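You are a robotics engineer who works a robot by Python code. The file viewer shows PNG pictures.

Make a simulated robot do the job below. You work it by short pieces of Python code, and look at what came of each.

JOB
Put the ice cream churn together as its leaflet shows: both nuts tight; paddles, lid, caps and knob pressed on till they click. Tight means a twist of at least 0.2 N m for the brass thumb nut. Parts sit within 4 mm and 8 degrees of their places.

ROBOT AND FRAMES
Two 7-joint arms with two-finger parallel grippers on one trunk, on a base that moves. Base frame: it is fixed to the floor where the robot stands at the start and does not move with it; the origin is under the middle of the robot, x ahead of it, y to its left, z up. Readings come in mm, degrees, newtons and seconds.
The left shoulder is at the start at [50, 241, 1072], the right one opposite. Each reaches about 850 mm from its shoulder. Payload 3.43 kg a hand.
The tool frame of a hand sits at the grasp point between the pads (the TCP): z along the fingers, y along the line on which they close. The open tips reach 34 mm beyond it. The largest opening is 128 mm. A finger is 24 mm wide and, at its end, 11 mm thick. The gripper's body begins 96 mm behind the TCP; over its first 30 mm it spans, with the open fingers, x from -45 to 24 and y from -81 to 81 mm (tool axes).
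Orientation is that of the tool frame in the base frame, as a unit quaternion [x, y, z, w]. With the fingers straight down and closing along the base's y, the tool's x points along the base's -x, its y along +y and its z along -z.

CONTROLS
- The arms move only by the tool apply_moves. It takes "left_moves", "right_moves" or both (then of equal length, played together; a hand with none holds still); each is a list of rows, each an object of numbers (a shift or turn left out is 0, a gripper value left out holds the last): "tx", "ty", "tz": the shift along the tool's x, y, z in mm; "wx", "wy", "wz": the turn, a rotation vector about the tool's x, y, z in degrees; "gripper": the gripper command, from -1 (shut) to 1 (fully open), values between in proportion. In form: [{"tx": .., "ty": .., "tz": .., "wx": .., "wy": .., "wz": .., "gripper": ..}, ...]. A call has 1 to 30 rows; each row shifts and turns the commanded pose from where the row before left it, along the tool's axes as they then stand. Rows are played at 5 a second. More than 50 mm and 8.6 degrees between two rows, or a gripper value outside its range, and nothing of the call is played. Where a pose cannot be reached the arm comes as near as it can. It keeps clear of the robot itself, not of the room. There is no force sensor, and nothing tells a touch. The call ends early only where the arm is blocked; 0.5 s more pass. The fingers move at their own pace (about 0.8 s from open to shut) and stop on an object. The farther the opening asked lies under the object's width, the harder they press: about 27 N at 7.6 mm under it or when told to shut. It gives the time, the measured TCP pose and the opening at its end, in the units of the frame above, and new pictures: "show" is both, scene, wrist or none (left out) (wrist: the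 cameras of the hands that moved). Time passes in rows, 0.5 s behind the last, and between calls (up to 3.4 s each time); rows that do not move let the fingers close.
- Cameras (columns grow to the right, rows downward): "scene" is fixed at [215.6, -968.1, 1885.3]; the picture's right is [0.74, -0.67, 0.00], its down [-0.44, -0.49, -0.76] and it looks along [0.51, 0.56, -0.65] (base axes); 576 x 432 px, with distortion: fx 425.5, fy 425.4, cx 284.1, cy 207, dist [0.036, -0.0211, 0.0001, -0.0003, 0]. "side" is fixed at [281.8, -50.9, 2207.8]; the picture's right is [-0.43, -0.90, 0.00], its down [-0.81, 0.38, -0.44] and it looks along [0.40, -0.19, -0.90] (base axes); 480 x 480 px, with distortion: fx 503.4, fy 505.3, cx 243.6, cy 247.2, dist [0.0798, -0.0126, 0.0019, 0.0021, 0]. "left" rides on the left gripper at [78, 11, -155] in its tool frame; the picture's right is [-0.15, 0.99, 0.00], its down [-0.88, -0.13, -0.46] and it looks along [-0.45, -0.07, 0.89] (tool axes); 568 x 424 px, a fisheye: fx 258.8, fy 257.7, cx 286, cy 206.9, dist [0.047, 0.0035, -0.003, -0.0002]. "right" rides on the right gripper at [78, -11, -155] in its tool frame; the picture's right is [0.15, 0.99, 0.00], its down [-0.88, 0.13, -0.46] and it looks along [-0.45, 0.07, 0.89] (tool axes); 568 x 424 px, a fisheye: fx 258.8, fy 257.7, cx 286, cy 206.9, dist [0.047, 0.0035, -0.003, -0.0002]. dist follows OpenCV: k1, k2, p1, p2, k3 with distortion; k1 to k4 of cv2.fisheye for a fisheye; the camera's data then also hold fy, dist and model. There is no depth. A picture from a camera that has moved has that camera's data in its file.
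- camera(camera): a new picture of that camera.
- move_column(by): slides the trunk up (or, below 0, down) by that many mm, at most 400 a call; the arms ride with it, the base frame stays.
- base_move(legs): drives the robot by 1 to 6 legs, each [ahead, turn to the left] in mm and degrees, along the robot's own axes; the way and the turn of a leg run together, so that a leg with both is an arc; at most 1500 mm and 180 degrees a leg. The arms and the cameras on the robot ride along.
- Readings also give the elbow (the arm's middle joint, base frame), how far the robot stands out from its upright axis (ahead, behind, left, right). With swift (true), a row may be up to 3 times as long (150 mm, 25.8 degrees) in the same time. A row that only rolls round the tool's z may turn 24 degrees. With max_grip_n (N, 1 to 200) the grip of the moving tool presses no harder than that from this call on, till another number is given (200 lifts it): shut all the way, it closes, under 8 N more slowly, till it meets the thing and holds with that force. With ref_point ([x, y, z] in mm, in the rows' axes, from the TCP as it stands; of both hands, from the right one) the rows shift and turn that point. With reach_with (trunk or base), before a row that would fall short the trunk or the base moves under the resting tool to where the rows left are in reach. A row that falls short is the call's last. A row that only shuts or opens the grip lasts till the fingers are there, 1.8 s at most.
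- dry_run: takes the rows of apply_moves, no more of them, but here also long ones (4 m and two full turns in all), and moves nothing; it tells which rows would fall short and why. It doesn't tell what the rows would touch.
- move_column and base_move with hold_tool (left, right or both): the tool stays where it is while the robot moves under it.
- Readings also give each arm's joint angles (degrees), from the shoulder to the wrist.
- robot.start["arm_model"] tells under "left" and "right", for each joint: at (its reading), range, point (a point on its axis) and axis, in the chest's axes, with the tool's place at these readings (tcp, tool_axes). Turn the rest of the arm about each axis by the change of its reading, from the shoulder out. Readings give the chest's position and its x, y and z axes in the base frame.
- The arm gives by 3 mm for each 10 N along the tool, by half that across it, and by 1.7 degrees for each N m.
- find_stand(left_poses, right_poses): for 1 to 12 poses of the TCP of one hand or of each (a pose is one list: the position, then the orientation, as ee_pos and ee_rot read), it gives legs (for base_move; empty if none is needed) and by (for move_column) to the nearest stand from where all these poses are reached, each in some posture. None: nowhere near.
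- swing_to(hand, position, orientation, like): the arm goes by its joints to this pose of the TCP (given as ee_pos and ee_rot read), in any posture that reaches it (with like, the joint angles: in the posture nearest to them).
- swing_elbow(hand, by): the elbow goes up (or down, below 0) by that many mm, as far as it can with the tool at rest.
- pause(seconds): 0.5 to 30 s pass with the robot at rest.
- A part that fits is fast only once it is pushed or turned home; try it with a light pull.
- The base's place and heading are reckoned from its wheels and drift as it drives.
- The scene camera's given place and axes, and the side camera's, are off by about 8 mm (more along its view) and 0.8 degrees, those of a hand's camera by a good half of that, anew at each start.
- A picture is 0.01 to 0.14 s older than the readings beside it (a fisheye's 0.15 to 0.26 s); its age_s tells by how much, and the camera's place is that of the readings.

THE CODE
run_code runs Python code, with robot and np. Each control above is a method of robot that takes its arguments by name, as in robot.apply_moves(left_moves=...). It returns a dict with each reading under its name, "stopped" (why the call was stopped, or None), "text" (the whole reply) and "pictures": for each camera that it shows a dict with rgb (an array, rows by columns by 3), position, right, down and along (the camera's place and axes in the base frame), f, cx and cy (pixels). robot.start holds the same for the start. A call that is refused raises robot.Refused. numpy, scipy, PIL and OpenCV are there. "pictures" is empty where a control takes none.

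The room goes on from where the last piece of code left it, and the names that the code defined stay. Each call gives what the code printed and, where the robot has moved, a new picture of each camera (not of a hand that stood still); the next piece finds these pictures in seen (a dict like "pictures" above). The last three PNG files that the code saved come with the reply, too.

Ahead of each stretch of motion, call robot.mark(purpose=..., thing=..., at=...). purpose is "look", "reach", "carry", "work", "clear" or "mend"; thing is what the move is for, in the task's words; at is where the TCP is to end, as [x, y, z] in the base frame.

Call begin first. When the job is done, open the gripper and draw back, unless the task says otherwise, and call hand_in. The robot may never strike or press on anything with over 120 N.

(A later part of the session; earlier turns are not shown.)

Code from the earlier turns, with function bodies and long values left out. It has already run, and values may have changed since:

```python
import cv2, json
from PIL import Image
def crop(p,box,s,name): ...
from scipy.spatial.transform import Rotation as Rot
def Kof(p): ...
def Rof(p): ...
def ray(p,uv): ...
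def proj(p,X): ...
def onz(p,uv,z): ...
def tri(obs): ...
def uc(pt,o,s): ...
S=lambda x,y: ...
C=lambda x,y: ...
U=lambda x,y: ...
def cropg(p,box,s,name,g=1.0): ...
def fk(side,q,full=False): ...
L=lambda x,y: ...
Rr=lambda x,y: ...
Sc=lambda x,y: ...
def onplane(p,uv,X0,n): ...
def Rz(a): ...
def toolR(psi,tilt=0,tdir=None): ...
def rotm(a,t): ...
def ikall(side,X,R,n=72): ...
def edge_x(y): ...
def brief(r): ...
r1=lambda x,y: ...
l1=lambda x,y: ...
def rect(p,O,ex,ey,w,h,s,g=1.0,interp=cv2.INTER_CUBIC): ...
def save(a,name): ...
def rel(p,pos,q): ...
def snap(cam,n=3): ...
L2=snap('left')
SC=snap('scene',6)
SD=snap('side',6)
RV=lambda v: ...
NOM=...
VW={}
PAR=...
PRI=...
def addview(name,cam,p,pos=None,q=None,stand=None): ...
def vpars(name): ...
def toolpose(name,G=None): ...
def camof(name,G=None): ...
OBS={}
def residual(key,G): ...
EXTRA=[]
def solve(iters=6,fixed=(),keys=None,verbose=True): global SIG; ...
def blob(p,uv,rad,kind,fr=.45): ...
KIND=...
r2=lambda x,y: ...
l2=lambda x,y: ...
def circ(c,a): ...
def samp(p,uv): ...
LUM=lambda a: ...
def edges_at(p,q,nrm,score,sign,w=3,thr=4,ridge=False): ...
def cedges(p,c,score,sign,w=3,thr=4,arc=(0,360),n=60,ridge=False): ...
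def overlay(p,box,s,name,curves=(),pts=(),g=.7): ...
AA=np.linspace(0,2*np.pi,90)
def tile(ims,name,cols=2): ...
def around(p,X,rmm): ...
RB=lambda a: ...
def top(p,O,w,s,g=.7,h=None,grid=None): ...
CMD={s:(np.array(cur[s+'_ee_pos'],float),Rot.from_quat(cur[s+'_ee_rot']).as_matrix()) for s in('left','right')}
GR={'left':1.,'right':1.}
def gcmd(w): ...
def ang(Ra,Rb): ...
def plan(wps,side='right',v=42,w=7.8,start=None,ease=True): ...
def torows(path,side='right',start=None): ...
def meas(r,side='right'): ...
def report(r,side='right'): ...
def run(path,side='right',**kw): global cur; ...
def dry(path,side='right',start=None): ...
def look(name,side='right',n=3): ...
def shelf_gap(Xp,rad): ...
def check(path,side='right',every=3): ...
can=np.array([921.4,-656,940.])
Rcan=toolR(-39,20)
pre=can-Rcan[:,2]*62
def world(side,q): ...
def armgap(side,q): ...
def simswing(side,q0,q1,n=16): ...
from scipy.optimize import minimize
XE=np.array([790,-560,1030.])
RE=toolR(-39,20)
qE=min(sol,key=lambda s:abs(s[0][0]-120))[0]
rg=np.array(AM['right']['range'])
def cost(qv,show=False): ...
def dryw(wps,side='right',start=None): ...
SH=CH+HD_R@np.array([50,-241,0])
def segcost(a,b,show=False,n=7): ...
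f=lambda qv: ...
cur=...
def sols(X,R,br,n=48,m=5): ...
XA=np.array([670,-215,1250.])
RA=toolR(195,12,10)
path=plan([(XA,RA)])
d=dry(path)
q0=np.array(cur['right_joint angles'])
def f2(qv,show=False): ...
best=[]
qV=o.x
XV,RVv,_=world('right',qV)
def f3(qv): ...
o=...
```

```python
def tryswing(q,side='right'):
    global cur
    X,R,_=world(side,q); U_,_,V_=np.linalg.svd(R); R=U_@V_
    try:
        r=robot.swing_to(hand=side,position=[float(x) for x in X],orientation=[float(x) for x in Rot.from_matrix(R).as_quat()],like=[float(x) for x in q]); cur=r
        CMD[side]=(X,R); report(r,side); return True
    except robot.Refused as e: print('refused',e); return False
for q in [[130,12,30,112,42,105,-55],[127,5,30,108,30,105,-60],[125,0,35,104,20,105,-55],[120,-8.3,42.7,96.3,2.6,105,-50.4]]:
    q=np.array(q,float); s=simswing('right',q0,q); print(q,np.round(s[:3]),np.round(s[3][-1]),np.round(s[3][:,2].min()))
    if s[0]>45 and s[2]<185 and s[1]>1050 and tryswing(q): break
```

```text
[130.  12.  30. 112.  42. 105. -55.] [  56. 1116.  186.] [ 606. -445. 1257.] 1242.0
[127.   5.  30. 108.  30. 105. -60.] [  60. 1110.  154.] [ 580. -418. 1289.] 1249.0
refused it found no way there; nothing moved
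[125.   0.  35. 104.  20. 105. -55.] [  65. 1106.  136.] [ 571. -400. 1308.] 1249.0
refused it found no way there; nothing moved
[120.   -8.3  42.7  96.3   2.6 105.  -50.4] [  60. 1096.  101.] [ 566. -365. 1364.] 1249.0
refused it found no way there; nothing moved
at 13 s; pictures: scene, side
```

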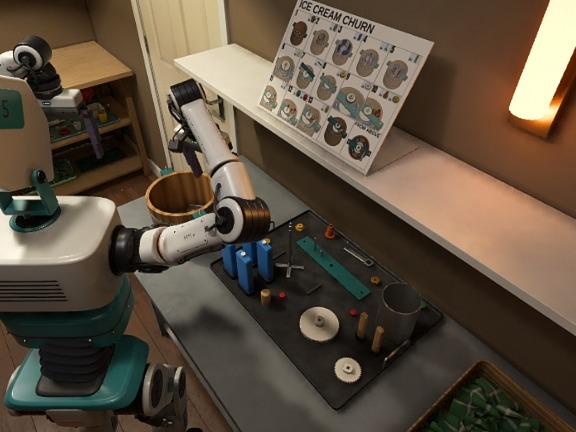

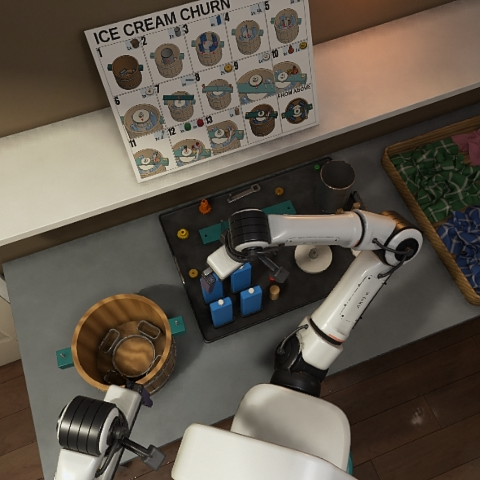

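```python
for q in [[127,5,30,108,30,105,-60],qE]:
    X,R,_=world('right',np.array(q,float)); print(robot.find_stand(right_poses=[[float(x) for x in np.r_[X,Rot.from_matrix(R).as_quat()]]])['text'])
def f4(qv):
    g,lo,dev,Xs=simswing('right',q0,qv,7); X,R,pts=world('right',qv)
    tl=max(np.degrees(np.arccos(-world('right',q0+(qv-q0)*t)[1][2,2]*.9999)) for t in(.33,.66,1))
    ds=min(np.linalg.norm((x-SH)[:2]) for x in Xs)
    c=np.linalg.norm(np.diff(Xs,axis=0),axis=1).sum()*.5+np.abs(qv-q0).max()+.5*np.linalg.norm(X-XE)+2*dev+max(0,tl-30)**2*.5
    c+=max(0,qv[1]-55)**2*3+max(0,110-qv[0])**2+max(0,1060-lo)**2*.1+max(0,220-ds)**2*.1+max(0,70-g)**2*.3
    return c
for qi in [np.array([120,55,-48,125,-30,100,-150.]),np.array([110,40,-20,110,0,100,-120.])]:
    o=minimize(f4,qi,method='L-BFGS-B',bounds=[(a+12,b-12) for a,b in rg],options=dict(maxiter=40,eps=.05)); print(o.x,o.fun)
    segcost(q0,o.x,True); print(simswing('right',q0,o.x)[:3],world('right',o.x)[1]); best.append(o)
```

```text
legs: []
by: 0.0
legs: []
by: 0.0
[ 128.81   55.46  -62.34  131.95  -50.29  103.   -149.99] 599.3218450979678
[ 669. -216. 1249.] gap 144 low 1215 tilt 12 ds 227 [ 550. -491. 1359.]
[ 673. -221. 1224.] gap 120 low 1177 tilt 16 ds 230 [ 581. -522. 1286.]
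[ 666. -197. 1204.] gap 105 low 1148 tilt 24 ds 229 [ 624. -516. 1224.]
[ 646. -156. 1198.] gap 107 low 1131 tilt 29 ds 226 [ 672. -479. 1191.]
[ 612. -116. 1202.] gap 103 low 1134 tilt 29 ds 222 [ 713. -425. 1194.]
[ 571.  -86. 1207.] gap 68 low 1172 tilt 25 ds 218 [ 734. -369. 1233.]
[ 537.  -69. 1207.] gap 69 low 1159 tilt 22 ds 216 [ 726. -323. 1297.]
(np.float64(61.34796133977045), np.float64(1128.143117805764), np.float64(44.68382829516998)) [[ 0.32 -0.94  0.1 ]
 [-0.9  -0.26  0.36]
 [-0.31 -0.21 -0.93]]
[ 130.27   55.46  -84.3   132.    -50.64  103.   -122.68] 601.9001035928351
[ 669. -216. 1249.] gap 144 low 1215 tilt 12 ds 227 [ 550. -491. 1359.]
[ 676. -225. 1211.] gap 118 low 1163 tilt 13 ds 232 [ 581. -522. 1285.]
[ 669. -199. 1177.] gap 98 low 1119 tilt 21 ds 232 [ 626. -515. 1222.]
[ 647. -156. 1159.] gap 98 low 1097 tilt 25 ds 228 [ 674. -477. 1188.]
[ 614. -115. 1150.] gap 103 low 1091 tilt 22 ds 224 [ 715. -422. 1192.]
[ 581.  -90. 1144.] gap 68 low 1096 tilt 13 ds 221 [ 736. -365. 1232.]
[ 564.  -82. 1136.] gap 68 low 1098 tilt 5 ds 217 [ 727. -320. 1297.]
(np.float64(60.51299632827272), np.float64(1091.2977720724239), np.float64(53.83782151906498)) [[-0.3  -0.95  0.07]
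 [-0.95  0.3   0.03]
 [-0.05 -0.06 -1.  ]]
at 13 s; pictures: scene, side
```

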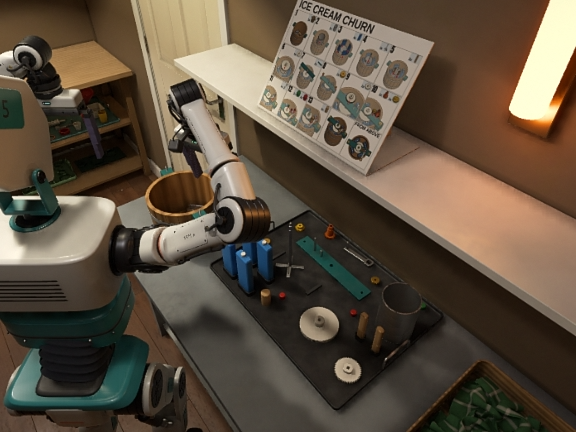

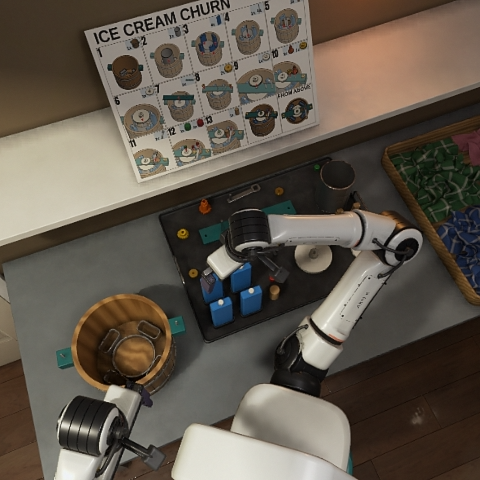

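```python
def dryq(wps,side='right'):
    return robot.dry_run(**{side+'_moves':torows([(np.array(x,float),R,GR[side]) for x,R in wps],side)})['text']
a=[((720,-360,1130),toolR(105,12,-15)),((760,-490,1060),toolR(20,15,-35)),(pre,Rcan),(can,Rcan),(can+[0,0,45],Rcan)]
tail=[((726,213,1100),toolR(50,0))]
routes={
 'far':[((930,-500,990),toolR(-25,20)),((930,-400,1000),toolR(-10,20)),((800,-390,1020),toolR(-10,20)),((770,-340,1130),toolR(0,20)),((760,-150,1130),toolR(40,20)),((706,77,1130),toolR(50,20))],
 'tiltleft':[((880,-540,990),toolR(-10,20)),((790,-420,1060),toolR(30,20)),((780,-330,1130),toolR(60,20)),((780,-100,1130),toolR(90,20)),((706,77,1130),toolR(90,20))],
 'front':[((880,-540,990),toolR(-10,20)),((700,-470,1010),toolR(40,20)),((590,-300,1010),toolR(110,20)),((590,-120,1130),toolR(120,20)),((706,77,1130),toolR(90,20))],
 'nocan':[((880,-540,990),toolR(-10,20)),((900,-300,1000),toolR(20,20)),((900,-100,1000),toolR(40,20)),((706,77,1130),toolR(50,20))],
}
for k,v in routes.items(): print(k,len(a+v),dryq(a+v+tail))
```

```text
far 11 every row is in reach
tiltleft 10 every row is in reach
front 10 right hand would fall short: row 7, 8, 9 (row 7: joint 2, 6 at its end (1 is at the shoulder); short by 45.0 mm and 11.0 degrees; another posture of the arm reaches the last pose; with reach_with the robot looks for a place from which the rows are in reach)
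nocan 9 every row is in reach
at 13 s; pictures: scene, side
```

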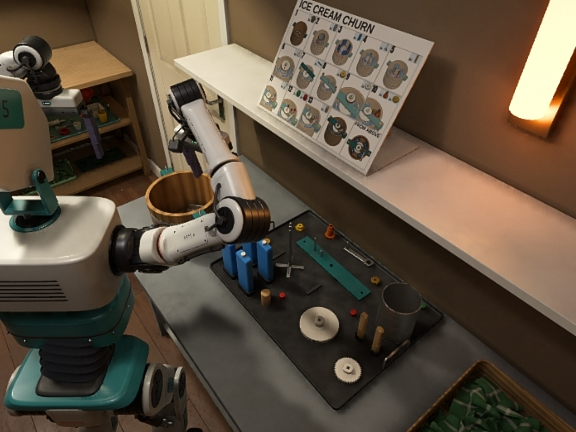

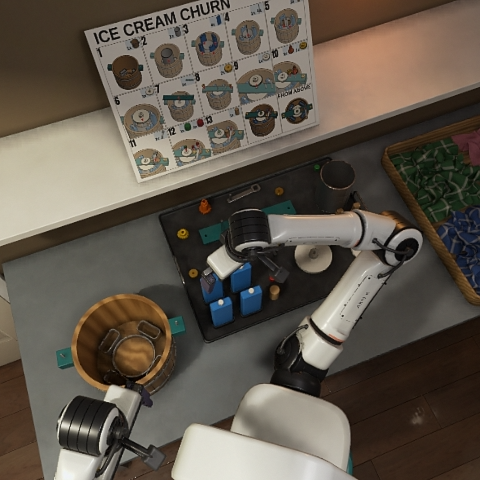

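```python
robot.mark(purpose='reach',thing='can',at=[921,-656,940])
W1=((720,-360,1130),toolR(105,12,-15)); W2=((765,-500,1050),toolR(20,15,-35)); W3=((850,-598,1000),Rcan)
print(dryq([W1,W2,W3,(can,Rcan)]))
p1=plan([W1]); p2=plan([W2],start=p1[-1][:2]); p3=plan([W3],start=p2[-1][:2]); check(p1+p2+p3,every=4)
run(p1); look('r4'); run(p2); look('r5'); 
```

```text
every row is in reach
0 [ 672. -222. 1244.] wrist gap 184 hand gap 145 n 8 (array([  36.,  137.,    6.,  117.,  138., -102.,   58.]), 10, array([ 525., -493., 1368.]))
4 [ 689. -270. 1204.] wrist gap 168 hand gap 125 n 10 (array([  49.,  133.,   -8.,  123.,  130., -104.,   84.]), 11, array([ 523., -526., 1323.]))
8 [ 706. -318. 1164.] wrist gap 148 hand gap 83 n 16 (array([ 113.,  -10.,   52.,  127., -122., -102.,  -30.]), 13, array([ 603.,  -30., 1301.]))
12 [ 720. -360. 1130.] wrist gap 128 hand gap 75 n 21 (array([ 113.,   -3.,   59.,  128., -117.,  -95.,   -9.]), 16, array([ 634.,  -55., 1303.]))
16 [ 735. -406. 1104.] wrist gap 116 hand gap 69 n 25 (array([ 107.,    9.,   60.,  127., -107.,  -97.,   10.]), 17, array([ 686.,  -93., 1269.]))
20 [ 751. -456. 1075.] wrist gap 98 hand gap 67 n 28 (array([ 106.,   17.,   66.,  123., -100.,  -92.,   38.]), 21, array([ 714., -132., 1258.]))
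24 [ 765. -500. 1050.] wrist gap 79 hand gap 42 n 26 (array([105.,  24.,  71., 118., -95., -87.,  63.]), 26, array([ 731., -166., 1249.]))
28 [ 803. -544. 1028.] wrist gap 52 hand gap 48 n 38 (array([112.,  30.,  77., 108., -93., -76.,  92.]), 36, array([ 735., -204., 1272.]))
32 [ 845. -593. 1003.] wrist gap 32 hand gap 69 n 70 (array([118.,  38.,  83.,  96.,  84.,  64., -54.]), 48, array([ 737., -252., 1284.]))
33 [ 850. -598. 1000.] wrist gap 31 hand gap 72 n 74 (array([117.,  39.,  83.,  94.,  85.,  65., -50.]), 50, array([ 739., -255., 1277.]))
t 16.1 stopped None pos [ 720.8 -361.4 1129.6] err [ 0.8 -1.4 -0.4] rerr [-0.1   0.03 -0.23] open 128.2 q [65.3, 139.5, -39.4, 127.7, -64.8, 97.7, -57.7] elbow [471.0, -554.9, 1280.9] chestz 1171.5
t 18.9 stopped None pos [ 763.8 -502.4 1047.8] err [-1.2 -2.4 -2.2] rerr [ 0.02  0.03 -0.01] open 128.2 q [77.6, 144.6, -68.4, 117.7, -87.0, 89.9, 3.5] elbow [435.9, -568.4, 1229.0] chestz 1171.7
at 19 s; pictures: scene, right, side
```

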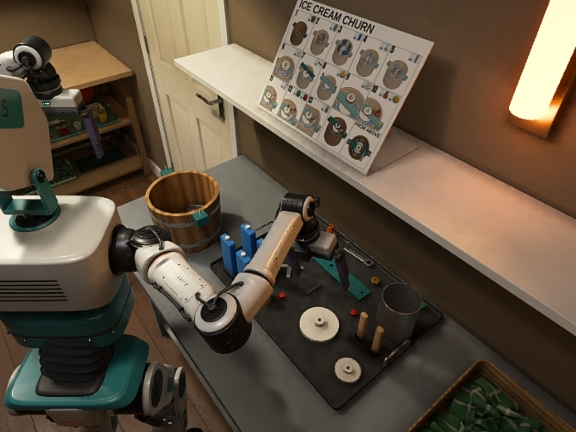

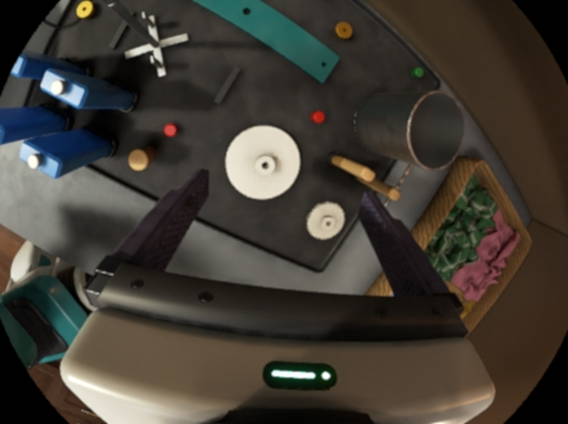

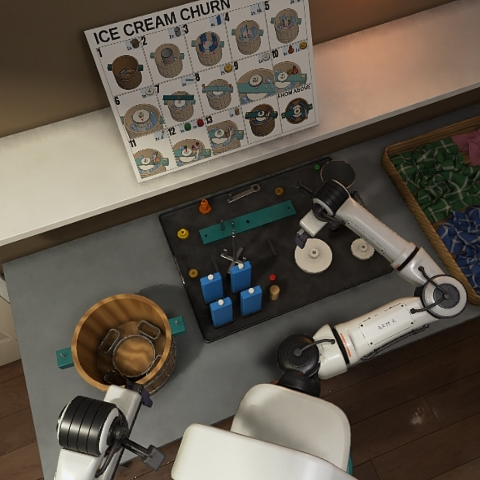

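```python
def autoadd(vn,names,sg=.3,maxd=5):
    p=camof(vn); out=[]
    for k in names:
        uv=proj(p,PAR[k])
        if not(8<uv[0]<560 and 6<uv[1]<280): continue
        rad=KIND[k][1]*p['f']/np.linalg.norm(PAR[k]-p['position'])
        b=blob(p,uv,max(rad,1.2),KIND[k][0])
        if np.linalg.norm(b-uv)<maxd: OBS[(vn,k)]=(b,sg); out.append(k)
    return out
def sheet(vn,name=None,s=2.6):
    p=camof(vn); ks=[k for v,k in OBS if v==vn]
    im=overlay(p,(0,0,568,300),s,None,[circ(PAR[k],AA) for k in ks if len(PAR[k])==4],[OBS[(vn,k)][0] for k in ks])
    if name: im.save(name)
    return im
for vn in('r3','r4','r5'): print(autoadd(vn,KIND))
for vn,n in zip(('r3','r4','r5'),'abc'): sheet(vn,n+'.png')
```

```text
['iceNL', 'iceNR', 'iceFL', 'iceFR', 'red1', 'red2', 'green', 'nutL', 'nutR', 'yellow', 'bh_L', 'bh_mid', 'bh_R', 'lid', 'gear']
['iceNR', 'iceFR', 'bh_L', 'bh_mid', 'bh_R', 'lid', 'gear']
['bh_R', 'lid', 'gear']
at 19 s; pictures: a.png, b.png, c.png
```

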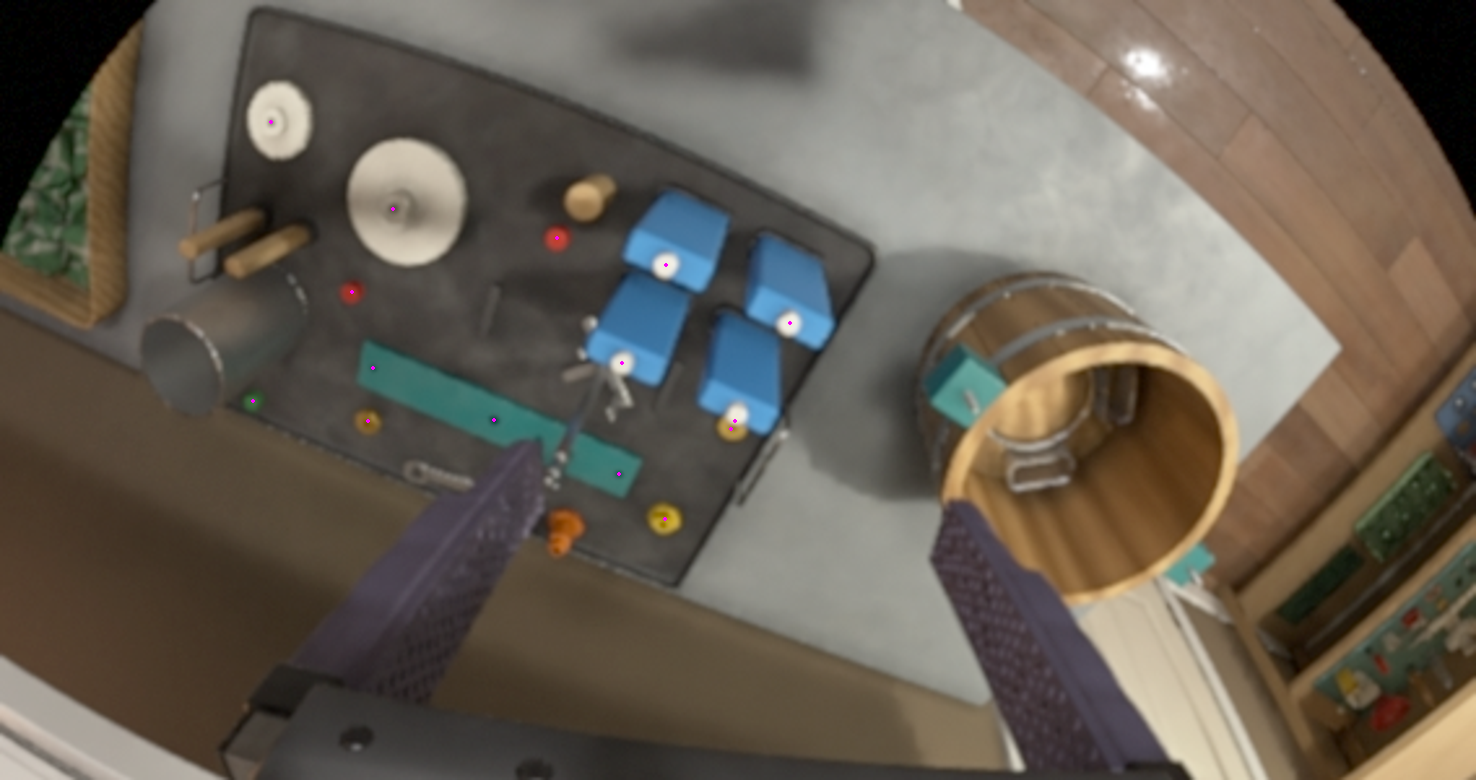

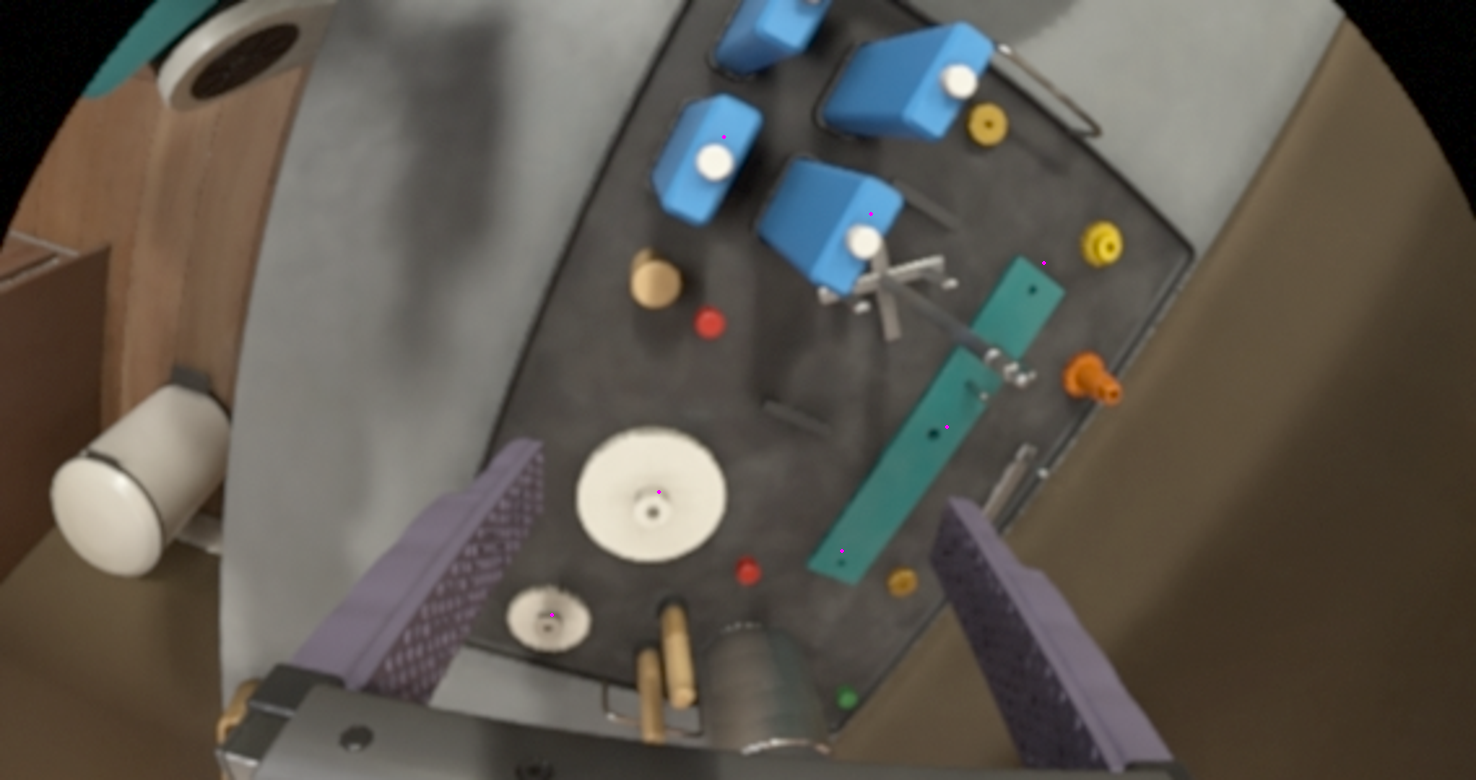

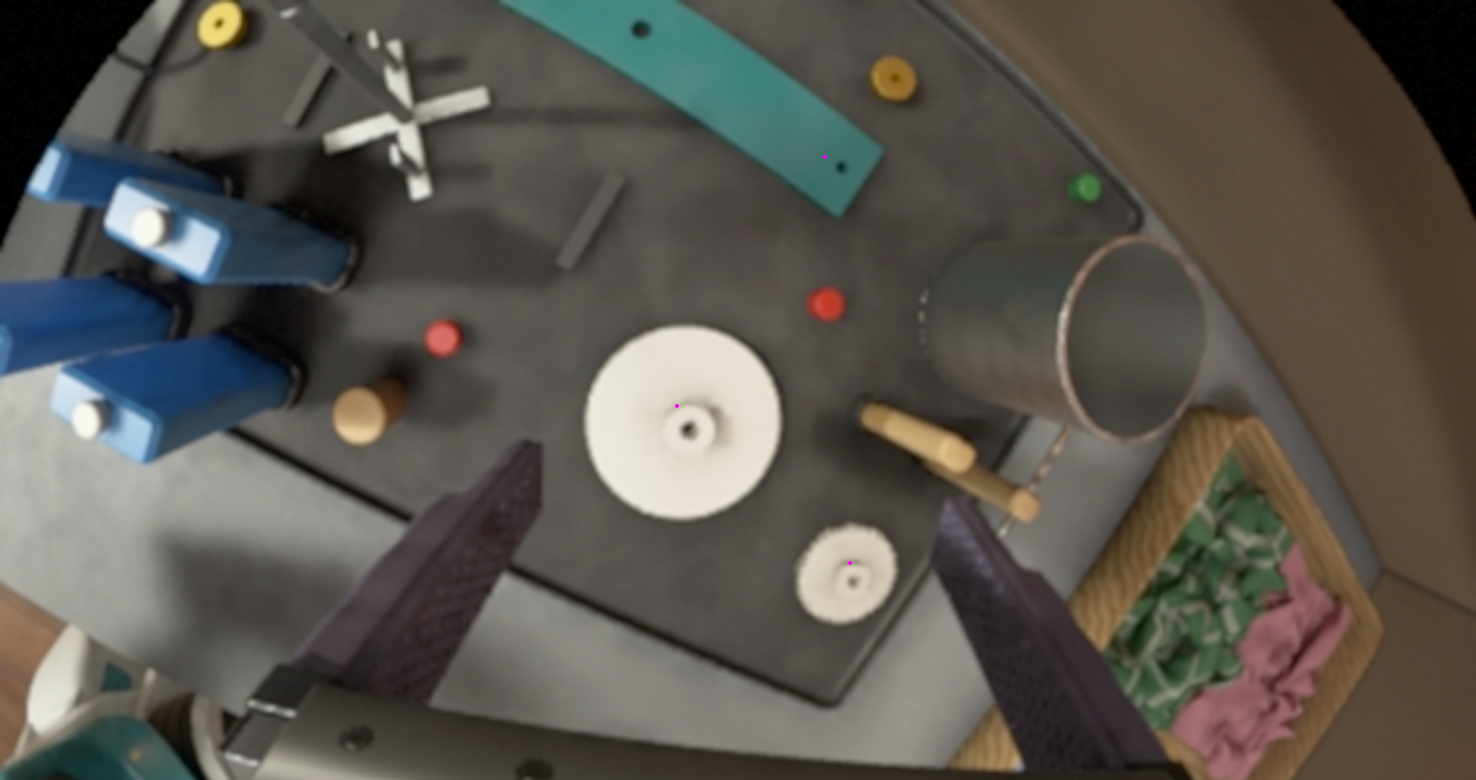

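```python
def manual(vn,d,conv=lambda x,y:uc((x,y),(0,0),2.6),sg=.3):
    p=camof(vn)
    for k,xy in d.items():
        rad=KIND[k][1]*p['f']/np.linalg.norm(PAR[k]-p['position'])
        OBS[(vn,k)]=(blob(p,conv(*xy),max(rad,1.2),KIND[k][0]),sg)
for k in [k for k in OBS if k[0] in('r4','r5')]+[('r3','iceFL'),('r3','nutL'),('scene','iceFR')]: del OBS[k]
manual('r4',dict(iceNR=(714,161),iceFR=(864,242),iceFL=(959,81),nutL=(988,124),yellow=(1102,244),bh_L=(1032,290),bh_mid=(933,434),bh_R=(841,563),red2=(710,323),red1=(748,571),nutR=(902,582),green=(847,698),lid=(653,512),gear=(548,628)))
manual('r5',dict(iceNR=(88,418),iceFR=(150,228),nutL=(222,24),bh_mid=(640,29),bh_R=(841,167),red2=(443,338),red1=(827,304),nutR=(893,79),green=(1085,188),lid=(689,429),gear=(853,581)))
p=camof('r3'); OBS[('r3','rimo')]=(cedges(p,PAR['rimo'],RB,-1,w=3,thr=8),.6); OBS[('r3','rimi')]=(cedges(p,PAR['rimi'],LUM,1,w=3,thr=8),.6)
solve(10)
for k in PAR:
    if k.startswith('n_'): print(k,PAR[k])
for k in list(KIND)+['rimo','rimi','canrim']: print(k,PAR[k],SIG[k])
```

```text
c_side [-5.61 -1.07  1.37 -0.16  0.42  0.44] +- [2.61 2.47 2.76 0.1  0.12 0.13]
c_scene [ 5.04 -7.01  8.44 -0.6   0.28  0.05] +- [3.2  2.61 3.17 0.11 0.12 0.15]
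he_right [ 7.93 -4.35 -0.95 -0.03 -0.11 -0.52] +- [0.47 0.52 1.87 0.05 0.06 0.13]
st1 [-0.96  2.02 -1.2 ] +- [0.62 0.82 0.07]
he_left [ 3.23 -0.65 -0.84 -0.33 -0.14 -0.38] +- [1.26 1.18 1.96 0.09 0.11 0.14]
st0 [-4.28 -3.72  0.12] +- [1.74 2.57 0.23]
rms px 0.3431264513111806 worst [(('r5', 'iceFR'), 1.94), (('r0', 'tabc'), 1.08), (('r5', 'green'), 0.81), (('l2', 'tabc'), 0.76), (('r3', 'rimi'), 0.76), (('r5', 'gear'), 0.68), (('l2', 'studL'), 0.63), (('l1', 'tabc'), 0.62)]
n_r0 [ 0.04  0.03  0.1   0.05 -0.02 -0.01]
n_l0 [-0.05 -0.04 -0.05 -0.02  0.02  0.01]
n_r1 [ 0.08 -0.11 -0.27 -0.   -0.   -0.19]
n_l1 [-0.09  0.13  0.02  0.04  0.    0.16]
n_r2 [ 0.18 -0.44 -0.47 -0.06  0.01 -0.35]
n_l2 [ 0.06 -0.12  0.04 -0.    0.   -0.15]
n_r3 [ 0.   -0.01  1.13  0.12 -0.12 -0.34]
n_r4 [ 0.22  0.89  0.04 -0.09 -0.04  0.34]
n_r5 [-0.45 -0.32 -0.56 -0.02 -0.01  0.59]
iceNL [ 696.41 -188.19  977.64] [0.57 0.44 2.1 ]
iceNR [ 692.72 -273.46  976.74] [0.43 0.36 1.98]
iceFL [ 772.28 -191.99  976.7 ] [0.62 0.44 2.1 ]
iceFR [ 767.57 -276.9   978.57] [0.49 0.37 2.01]
red1 [ 869.17 -559.39  827.03] [0.85 0.77 2.33]
red2 [ 753.52 -374.14  827.38] [0.51 0.42 2.26]
green [1043.22 -681.47  824.5 ] [1.82 1.79 3.01]
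nutL [ 865.33 -166.78  827.55] [0.74 0.57 2.23]
nutR [1012.48 -527.2   826.18] [1.18 0.92 2.48]
yellow [1001.51 -188.69  824.05] [1.26 0.74 2.58]
bh_L [ 966.13 -250.65  823.53] [1.1  0.64 2.54]
bh_mid [ 956.95 -389.34  822.35] [0.89 0.62 2.37]
bh_R [ 946.32 -527.9   822.76] [0.99 0.81 2.44]
lid [ 767.21 -518.24  846.61] [0.65 0.62 2.21]
gear [ 724.74 -666.04  833.57] [0.89 0.93 2.23]
rimo [703.85  72.29 991.05 120.91] [0.93 0.75 2.1  0.25]
rimi [704.11  72.6  991.05 107.73] [0.93 0.75 2.11 0.23]
canrim [ 922.47 -666.06  958.     51.49] [1.09 0.9  2.18 0.2 ]
at 19 s; pictures: none, as the robot has not moved
```

```python
def toolcam(side,p,h=None):
    h=PAR['he_'+side] if h is None else h; t,Rn=NOM[side]; q=dict(p); q['position']=t+h[:3]; q['right'],q['down'],q['along']=(RV(h[3:])@Rn).T; return q
def fingers(w):
    return [np.array([[12,s*w/2,-60],[12,s*w/2,34],[-12,s*w/2,34],[-12,s*w/2,-60]]) for s in(-1,1)]+[np.array([[12,s*w/2,34],[12,s*(w/2+11),34],[12,s*(w/2+11),0]]) for s in(-1,1)]
def dens(c,n=10): return np.concatenate([np.linspace(c[i],c[i+1],n) for i in range(len(c)-1)])
ims=[]
for h in (np.zeros(6),PAR['he_right']):
    q=toolcam('right',VW['r4']['p'],h); ims.append(overlay(q,(140,150,440,280),5,None,[dens(c) for c in fingers(128.2)]))
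tile(ims,'a.png',1)
for k in PRI:
    if k.startswith('n_'): PRI[k]=np.array([1.5,1.5,1.5,.4,.4,.4])
solve(10)
for k in PAR:
    if k.startswith('n_'): print(k,PAR[k],SIG[k])
for k in ['iceNL','lid','green','rimo','canrim']: print(k,PAR[k],SIG[k])
```

```text
c_side [-3.07 -2.2   0.06  0.02  0.41  0.1 ] +- [3.22 3.23 3.68 0.13 0.14 0.2 ]
c_scene [ 3.29 -5.2   2.61 -0.38  0.24 -0.23] +- [3.93 3.57 3.67 0.13 0.13 0.21]
he_right [ 8.37 -3.77 -0.11 -0.02 -0.21 -0.12] +- [0.95 0.98 2.18 0.16 0.16 0.23]
st1 [-1.27 -1.31 -0.72] +- [1.48 1.85 0.22]
he_left [ 0.42 -0.41 -0.75 -0.23 -0.17  0.04] +- [1.92 1.93 2.2  0.22 0.24 0.26]
st0 [-5.62 -1.46  0.14] +- [4.04 4.04 0.42]
rms px 0.22752774374169277 worst [(('r5', 'iceFR'), 1.33), (('l2', 'tabc'), 0.86), (('r3', 'rimi'), 0.72), (('l2', 'studL'), 0.6), (('side', 'studL'), 0.49), (('r5', 'iceNR'), 0.48), (('r1', 'canrim'), 0.46), (('scene', 'studR'), 0.43)]
n_r0 [-0.04 -0.14  0.45  0.31 -0.08 -0.08] [1.47 1.46 1.43 0.26 0.32 0.31]
n_l0 [-0.16  0.09 -0.02  0.03  0.08  0.09] [1.48 1.47 1.48 0.32 0.37 0.37]
n_r1 [ 0.42 -0.49 -0.77  0.06 -0.06 -0.68] [1.29 1.31 0.86 0.18 0.19 0.24]
n_l1 [-0.59  0.3   0.64  0.19  0.03  0.03] [1.32 1.29 1.25 0.23 0.24 0.27]
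n_r2 [ 0.52 -1.25 -0.78  0.06 -0.08 -0.42] [1.11 1.09 0.86 0.18 0.2  0.17]
n_l2 [ 0.77 -0.39 -0.43  0.15 -0.03 -0.15] [1.27 1.25 1.21 0.22 0.24 0.25]
n_r3 [-0.63  0.19  1.19  0.2  -0.35 -0.42] [1.04 0.97 0.75 0.17 0.19 0.17]
n_r4 [ 0.37  2.    0.02 -0.24 -0.03  0.66] [1.06 1.05 0.9  0.2  0.2  0.17]
n_r5 [-0.66 -0.15 -0.37 -0.05  0.06  1.12] [1.26 1.28 1.01 0.22 0.23 0.17]
iceNL [ 697.41 -187.71  978.  ] [1.04 0.94 2.83]
lid [ 766.61 -517.5   846.64] [1.3  1.33 3.21]
green [1038.96 -679.18  827.65] [2.64 2.66 4.  ]
rimo [706.84  72.29 991.91 120.79] [1.63 1.53 2.83 0.45]
canrim [ 919.75 -665.58  958.04   51.32] [1.88 1.86 3.05 0.26]
at 19 s; pictures: a.png
```

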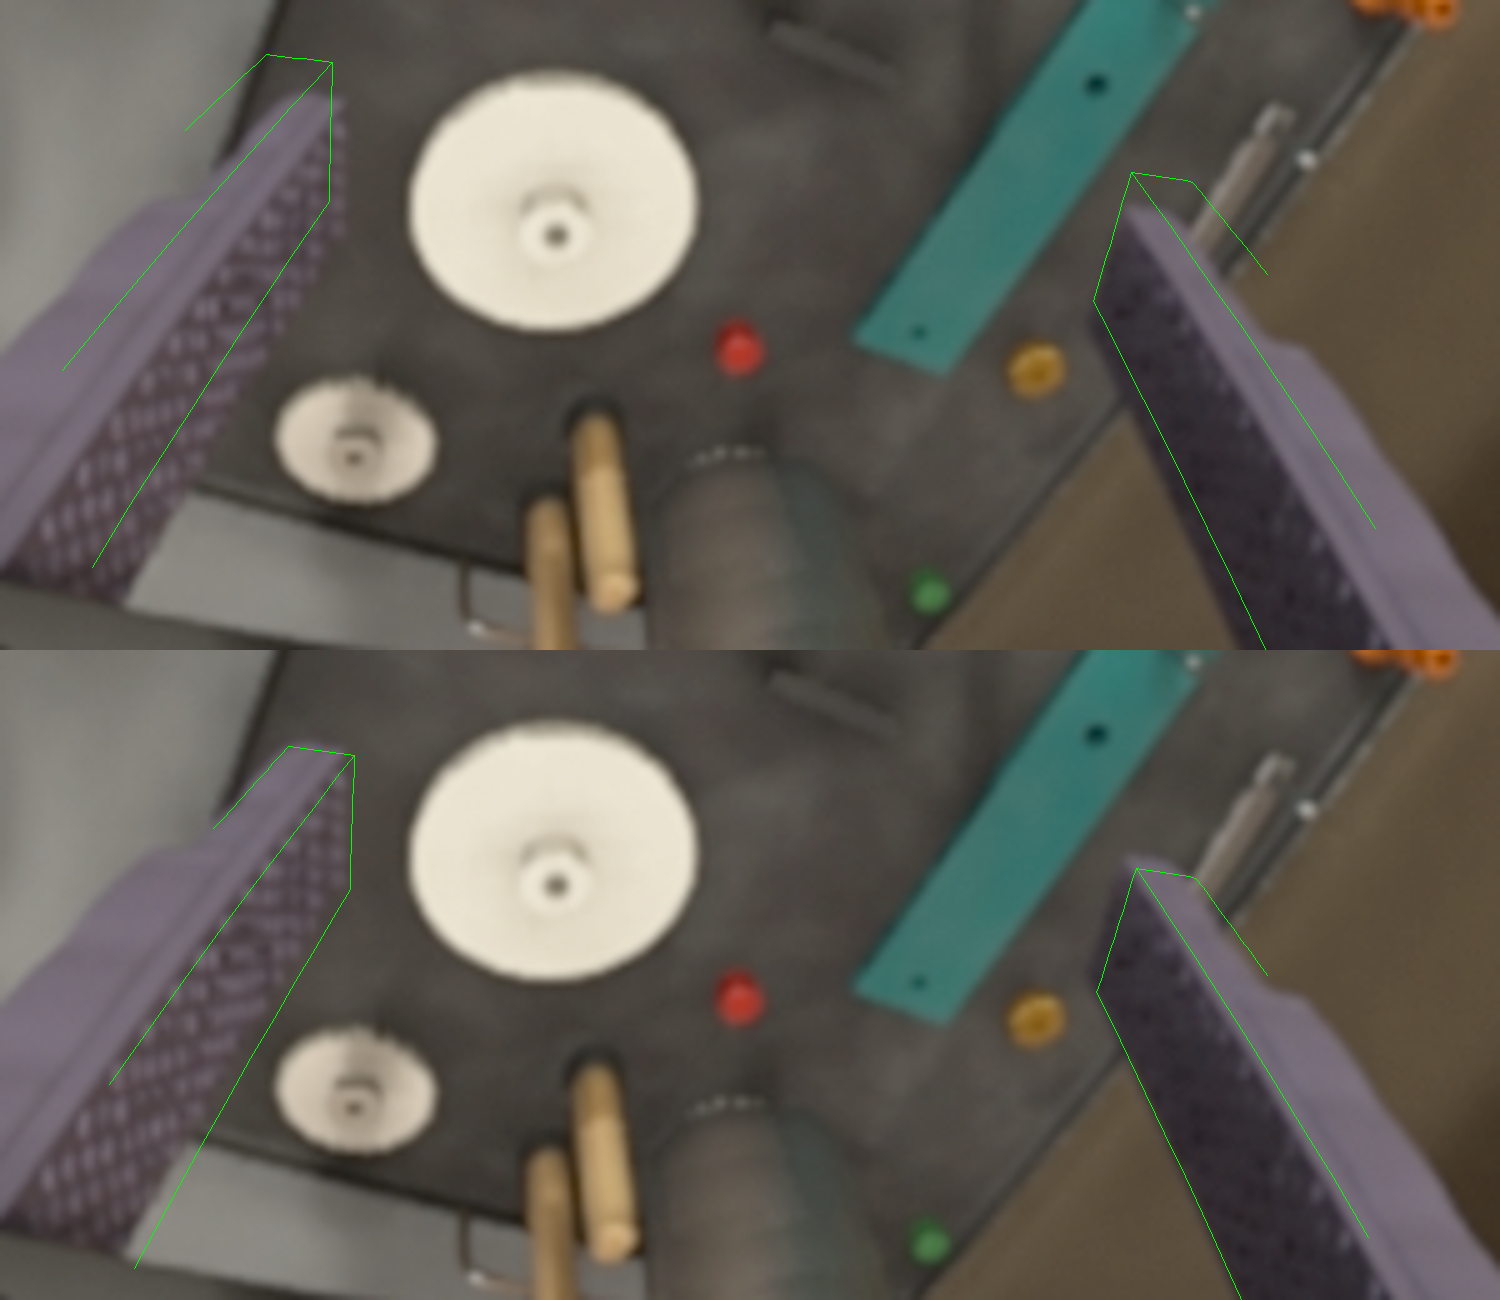

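```python
QJ={'r0':[-3.9,144.0,27.3,73.8,-37.5,115.2,-167.7],'r1':[-4.0,144.1,27.3,73.6,-37.5,115.3,-167.9],'r2':[-3.9,144.1,27.3,73.6,-37.5,115.3,-167.9],'r3':[33.3,132.4,12.3,116.2,-42.8,105.4,-121.5],'r4':[65.3,139.5,-39.4,127.7,-64.8,97.7,-57.7],'r5':[77.6,144.6,-68.4,117.7,-87.0,89.9,3.5]}
for k,q in QJ.items(): VW[k]['q']=np.array(q)
def look(name,side='right',n=3):
    p=snap(side,n); v=addview(name,side,p,cur[side+'_ee_pos'],cur[side+'_ee_rot']); v['q']=np.array(cur[side+'_joint angles']); v['w']=cur[side+'_gripper_width']; v['cur']={k:x for k,x in cur.items() if k!='pictures'}
    PRI['n_'+name]=np.array([1.5,1.5,1.5,.4,.4,.6]); return camof(name)
for k in('r2','r3','r4','r5'):
    X,R,_=world('right',VW[k]['q']); print(k,X-VW[k]['X'],Rot.from_matrix(R@VW[k]['R'].T).as_rotvec(degrees=True))
print(cur['robot x, y, heading'],cur['chest position'],cur['chest axes'],cur['left_ee_pos'],cur['left_ee_rot'])
Lb=snap('left')
a=L2['rgb'].astype(np.float32).mean(2); b=Lb['rgb'].astype(np.float32).mean(2)
for box in [(90,190,120,220),(60,160,250,350),(170,290,440,568)]:
    print(cv2.phaseCorrelate(a[box[0]:box[1],box[2]:box[3]].copy(),b[box[0]:box[1],box[2]:box[3]].copy()))
print(Lb['position']-L2['position'],Rot.from_matrix(Rof(Lb)@Rof(L2).T).as_rotvec(degrees=True))
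```

```text
r2 [ 0.3  -0.15 -0.76] [0.04 0.01 0.16]
r3 [ 0.02 -0.38  1.89] [ 0.01 -0.06  0.07]
r4 [-0.07  0.92 -1.39] [-0.02 -0.09  0.06]
r5 [ 1.06  2.3  -0.09] [0.1  0.01 0.05]
[235.6, -142.9, 48.3] [233.0, -143.1, 1171.7] [[0.6663, 0.7457, 0.0], [-0.7457, 0.6663, 0.0], [0.0, 0.0, 1.0]] [433.0, 89.3, 1288.2] [-0.409, 0.912, -0.001, 0.001]
((0.05001375027904231, -0.11703684697247496), 1.0368913551330567)
((0.14855452292716365, -0.10672714302159392), 1.0059830951690674)
((0.03244285467722818, 0.022048302827258226), 1.0233528253932793)
[-0.6  0.5 -0.7] [-0.07 -0.02 -0.1 ]
at 19 s; pictures: none, as the robot has not moved
```

```python
for s in('right','left'):
    PAR['in_'+s]=np.zeros(6); PRI['in_'+s]=np.array([2,.5,3,3,1,.3]); PAR['jo_'+s]=np.zeros(7); PRI['jo_'+s]=np.full(7,.5)
PAR['jg_right']=np.zeros(7); PRI['jg_right']=np.full(7,1.); PAR['jg_left']=np.zeros(7); PRI['jg_left']=np.full(7,1.)
QJL=[132.5,8.9,-73.6,79.3,-48.5,115.2,-93.4]
for k in('l0','l1','l2'): VW[k]['q']=np.array(QJL)
def prep(name):
    v=VW[name]; X,R,pts,ax=fk(v['cam'],v['q'],True); Q=v['R']@R.T
    v['Jw']=(Q@ax.T); v['Jv']=Q@np.cross(ax,X-pts).T
for k,v in VW.items():
    if v['cam'] in NOM: prep(k)
def vpars(name):
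    v=VW[name]; c=v['cam']
    if c in NOM: return ['he_'+c,'n_'+name,'in_'+c,'jo_'+c,'jg_'+c]+([v['stand']] if v['stand'] else [])
    return ['c_'+c]
def toolpose(name,G=None):
    G=G or PAR; v=VW[name]; n=G['n_'+name]
    if 'Jw' not in v: prep(name)
    dq=G['jo_'+v['cam']]+G['jg_'+v['cam']]*v['q']/100
    R=RV(n[3:]+v['Jw']@dq)@v['R']; X=v['X']+n[:3]+v['Jv']@np.radians(dq)
    if v['stand']:
        s=G[v['stand']]; Q=Rz(s[2]); c=np.array([200,-170,0.]); R=Q@R; X=Q@(X-c)+c+[s[0],s[1],0]
    return X,R
def intr(p,i):
    p['f']=p['f']+i[0]; p['fy']=p['fy']+i[0]+i[1]; p['cx']=p['cx']+i[2]; p['cy']=p['cy']+i[3]; p['dist']=p['dist']+np.array([i[4],i[5],0,0])*.01
def camof(name,G=None):
    G=G or PAR; v=VW[name]; p=dict(v['p'])
    if v['cam'] in NOM:
        X,R=toolpose(name,G); h=G['he_'+v['cam']]; t,Rn=NOM[v['cam']]
        pos=X+R@(t+h[:3]); Rc=R@RV(h[3:])@Rn; intr(p,G['in_'+v['cam']])
    else:
        h=G['c_'+v['cam']]; pos=v['p']['position']+h[:3]; Rc=RV(h[3:])@Rof(v['p'])
    p['position']=pos; p['right'],p['down'],p['along']=Rc.T; return p
del OBS[('r5','iceFR')]
for k in PRI:
    if k.startswith('n_'): PRI[k]=np.array([.8,.8,.8,.12,.12,.12])
import copy
base=copy.deepcopy(PAR)
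ALLX=['in_right','in_left','jo_right','jo_left','jg_right','jg_left']
def chi(): return sum(np.sum(8*(np.sqrt(1+(residual(k,PAR)/2)**2)-1)) for k in OBS),sum(np.sum((PAR[k]/PRI[k])**2) for k in PRI)
for free in [[],['in_right'],['jo_right'],['jg_right']]:
    PAR.update(copy.deepcopy(base)); solve(5,fixed=[a for a in ALLX if a not in free],verbose=False)
    print(free,chi(),[PAR[f] for f in free],'he',PAR['he_right'],'yaw',[round(PAR['n_'+k][5],2) for k in('r1','r2','r3','r4','r5')])
```

```text
[] (np.float64(242.20005818076817), np.float64(145.89356487029949)) [] he [ 8.73 -4.16 -0.82 -0.03 -0.28 -0.26] yaw [np.float64(-0.33), np.float64(-0.45), np.float64(-0.45), np.float64(0.49), np.float64(0.84)]
['in_right'] (np.float64(243.69614274847208), np.float64(127.95823923622227)) [array([-0.76, -0.62, -0.15,  1.69, -0.13,  0.22])] he [ 7.47 -4.12  0.21 -0.06 -0.62 -0.3 ] yaw [np.float64(-0.3), np.float64(-0.37), np.float64(-0.41), np.float64(0.4), np.float64(0.77)]
['jo_right'] (np.float64(217.53485810929743), np.float64(47.64007443157859)) [array([ 0.25, -0.86, -0.24,  0.64, -0.56, -0.24,  0.15])] he [ 7.13 -0.73 -1.72  0.1  -0.4   0.09] yaw [np.float64(-0.12), np.float64(0.18), np.float64(-0.38), np.float64(0.07), np.float64(0.19)]
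['jg_right'] (np.float64(214.68478408590175), np.float64(39.32399003726532)) [array([ 0.6 , -0.49,  0.49,  0.23,  0.84, -0.04, -0.55])] he [ 7.98 -2.45 -0.95  0.26 -0.34 -0.46] yaw [np.float64(-0.1), np.float64(0.23), np.float64(-0.31), np.float64(0.13), np.float64(0.04)]
at 19 s; pictures: none, as the robot has not moved
```

```python
def toolcam(side,p,G=None):
    G=G or PAR; h=G['he_'+side]; t,Rn=NOM[side]; q=dict(p); q['position']=t+h[:3]; q['right'],q['down'],q['along']=(RV(h[3:])@Rn).T; intr(q,G['in_'+side]); return q
PAR['hw']=np.array([11.5]); 
tipuv=np.array([uc(p,(140,150),5) for p in [(343,100),(345,237),(1127,205),(1091,322)]])
def tipfac(G):
    hw=G['hw'][0]; return ((proj(toolcam('right',VW['r4']['p'],G),[[hw,-64.1,34],[-hw,-64.1,34],[hw,64.1,34],[-hw,64.1,34]])-tipuv)/.7).ravel()
EXTRA[:]=[(tipfac,['he_right','hw','in_right'])]
for s in('right','left'): PRI['jo_'+s]=np.full(7,.4); PRI['jg_'+s]=np.full(7,.4); PRI['in_'+s]=np.array([.7,.3,.7,.7,.2,.05]); PRI['he_'+s]=np.array([4,4,4,.45,.45,.45])
solve(6); print(PAR['hw'],tipfac(PAR)*.7,PAR['jo_right'],PAR['jg_right'],PAR['in_right'],chi())
for k in ['iceNL','lid','green','rimo','canrim']: print(k,PAR[k],SIG[k])
W3=((850,-604,1000),Rcan)
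run(plan([W3])); p=look('r6')
autoadd('r6',KIND); OBS[('r6','canrim')]=(cedges(p,PAR['canrim'],LUM,1,w=5,thr=3,n=48,ridge=True),.6); sheet('r6','a.png')
```

```text
c_side [-2.2  -2.08 -0.27  0.07  0.4   0.21] +- [3.4  3.54 3.78 0.15 0.15 0.22]
c_scene [ 6.16 -3.81  0.87 -0.36  0.22 -0.12] +- [4.09 3.41 3.54 0.13 0.14 0.22]
he_right [ 7.96 -1.11 -1.69  0.05 -0.41  0.21] +- [0.6  0.68 0.96 0.16 0.16 0.23]
st1 [-1.24 -1.16 -0.62] +- [1.   1.2  0.11]
he_left [-1.17 -0.6   0.11 -0.06 -0.13  0.04] +- [2.77 2.65 2.67 0.39 0.38 0.4 ]
st0 [-6.36  0.75  0.62] +- [3.   3.33 0.28]
rms px 0.19715307081892824 worst [(('l2', 'tabc'), 0.78), (('r3', 'rimi'), 0.72), (('r0', 'tabc'), 0.66), (('l2', 'studL'), 0.61), (('l1', 'tabc'), 0.5), (('side', 'studL'), 0.49), (('scene', 'studR'), 0.46), (('r1', 'canrim'), 0.45)]
[11.79] [ 0.52  0.14 -0.29 -0.9   0.03 -0.07 -0.09  1.06] [ 0.05 -0.13 -0.07  0.47 -0.4  -0.07 -0.43] [ 0.23 -0.39  0.23 -0.01  0.   -0.1  -0.41] [-0.03 -0.12  0.21  0.06 -0.04  0.01] (np.float64(213.09032476700597), np.float64(37.61215195652972))
iceNL [ 698.8  -185.71  977.31] [1.37 1.3  2.03]
lid [ 768.41 -515.09  846.33] [1.48 1.81 2.3 ]
green [1040.68 -675.99  827.61] [2.57 3.19 3.37]
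rimo [707.83  74.39 991.25 120.86] [2.   1.68 2.03 0.44]
canrim [ 921.63 -662.83  957.73   51.28] [1.8  2.39 2.33 0.25]
t 21.0 stopped None pos [ 848.  -603.4 1000.1] err [-2.   0.6  0.1] rerr [ 0.23  0.24 -0.15] open 128.2 q [81.1, 134.9, -80.8, 93.3, -98.0, 79.0, 47.5] elbow [489.1, -569.6, 1207.1] chestz 1171.8
at 21 s; pictures: scene, right, side, a.png
```

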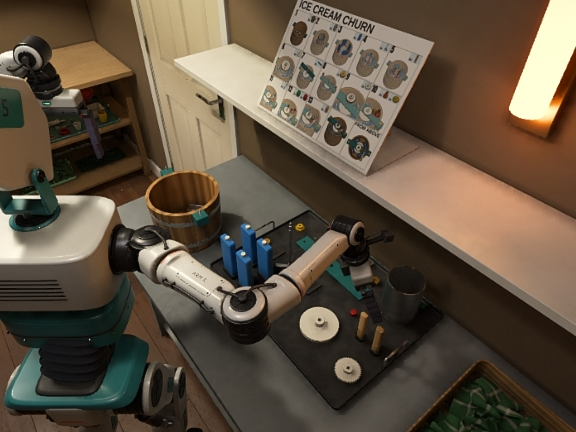

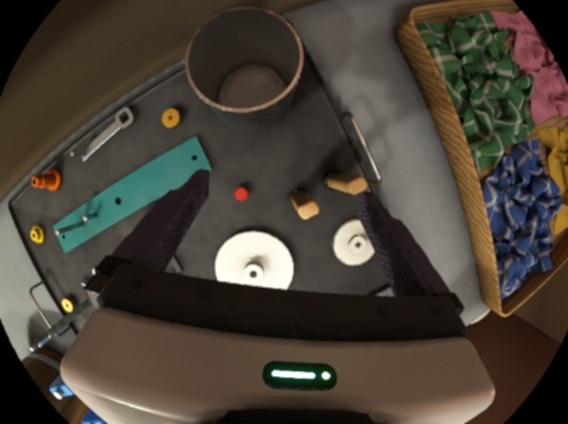

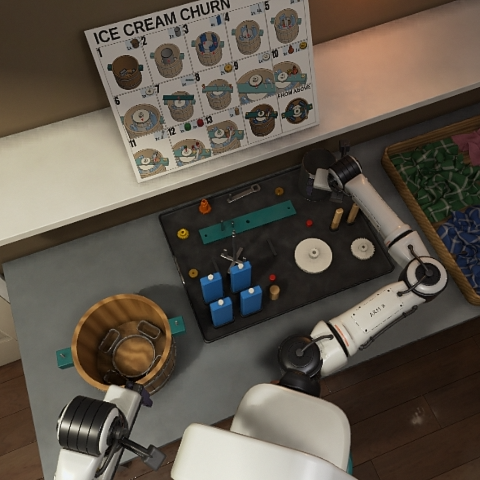

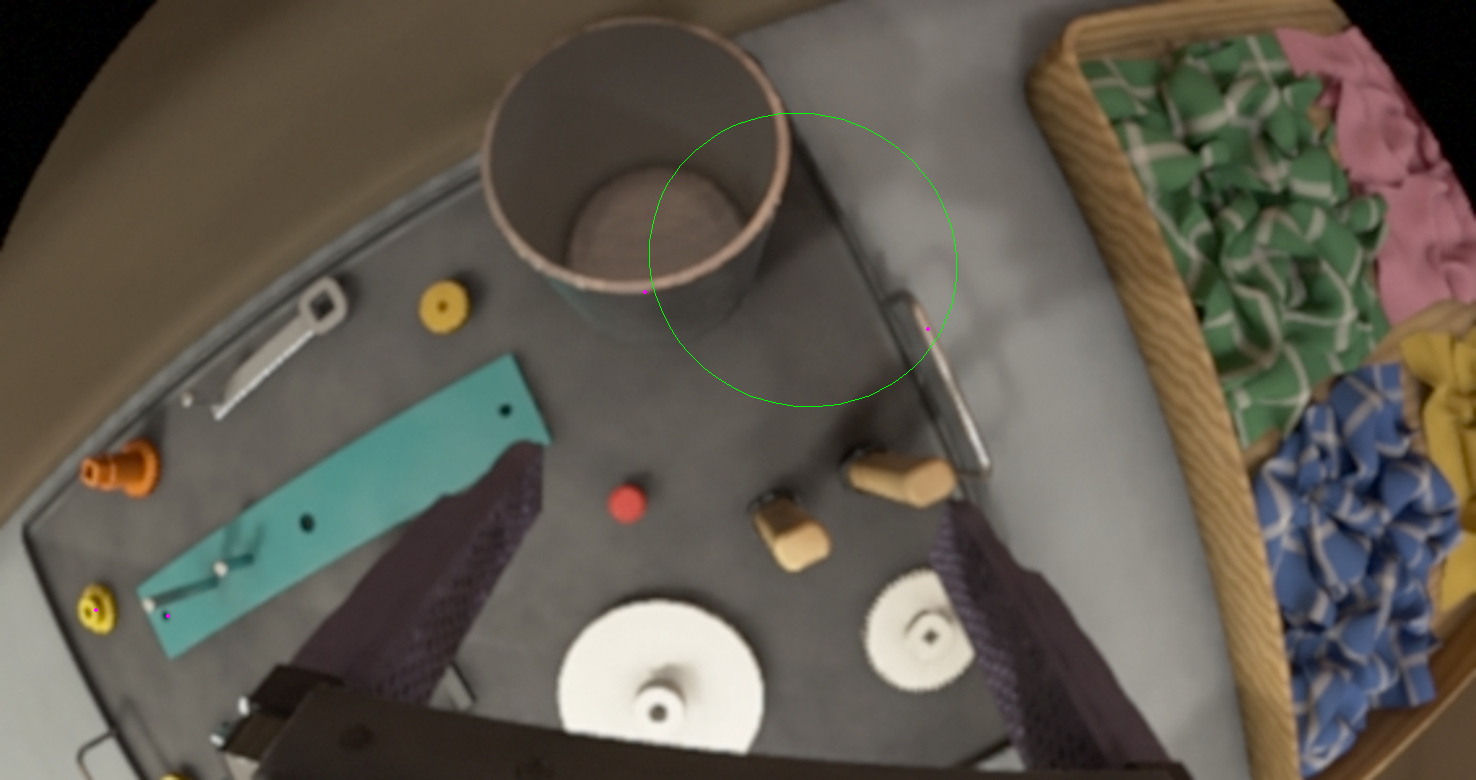

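```python
for k in [k for k in OBS if k[0]=='r6']: del OBS[k]
SC6=snap('scene',4); SD6=snap('side',4)
def g8(a,g=.6): return (255*(a/255.)**g).astype(np.uint8)
def cr(p,box,s,g=.6):
    im=Image.fromarray(g8(p['rgb'],g)).crop(box); return im.resize((int(im.width*s),int(im.height*s)),Image.BICUBIC)
tile([cr(SC,(270,220,450,410),4),cr(SC6,(270,220,450,410),4),cr(SD,(220,130,410,300),3.8),cr(SD6,(220,130,410,300),3.8)],'a.png')
p=camof('r6'); overlay(p,(0,0,568,300),2.6,'b.png',[],[proj(p,PAR[k]) for k in KIND])
```

```text
at 21 s; pictures: a.png, b.png
```

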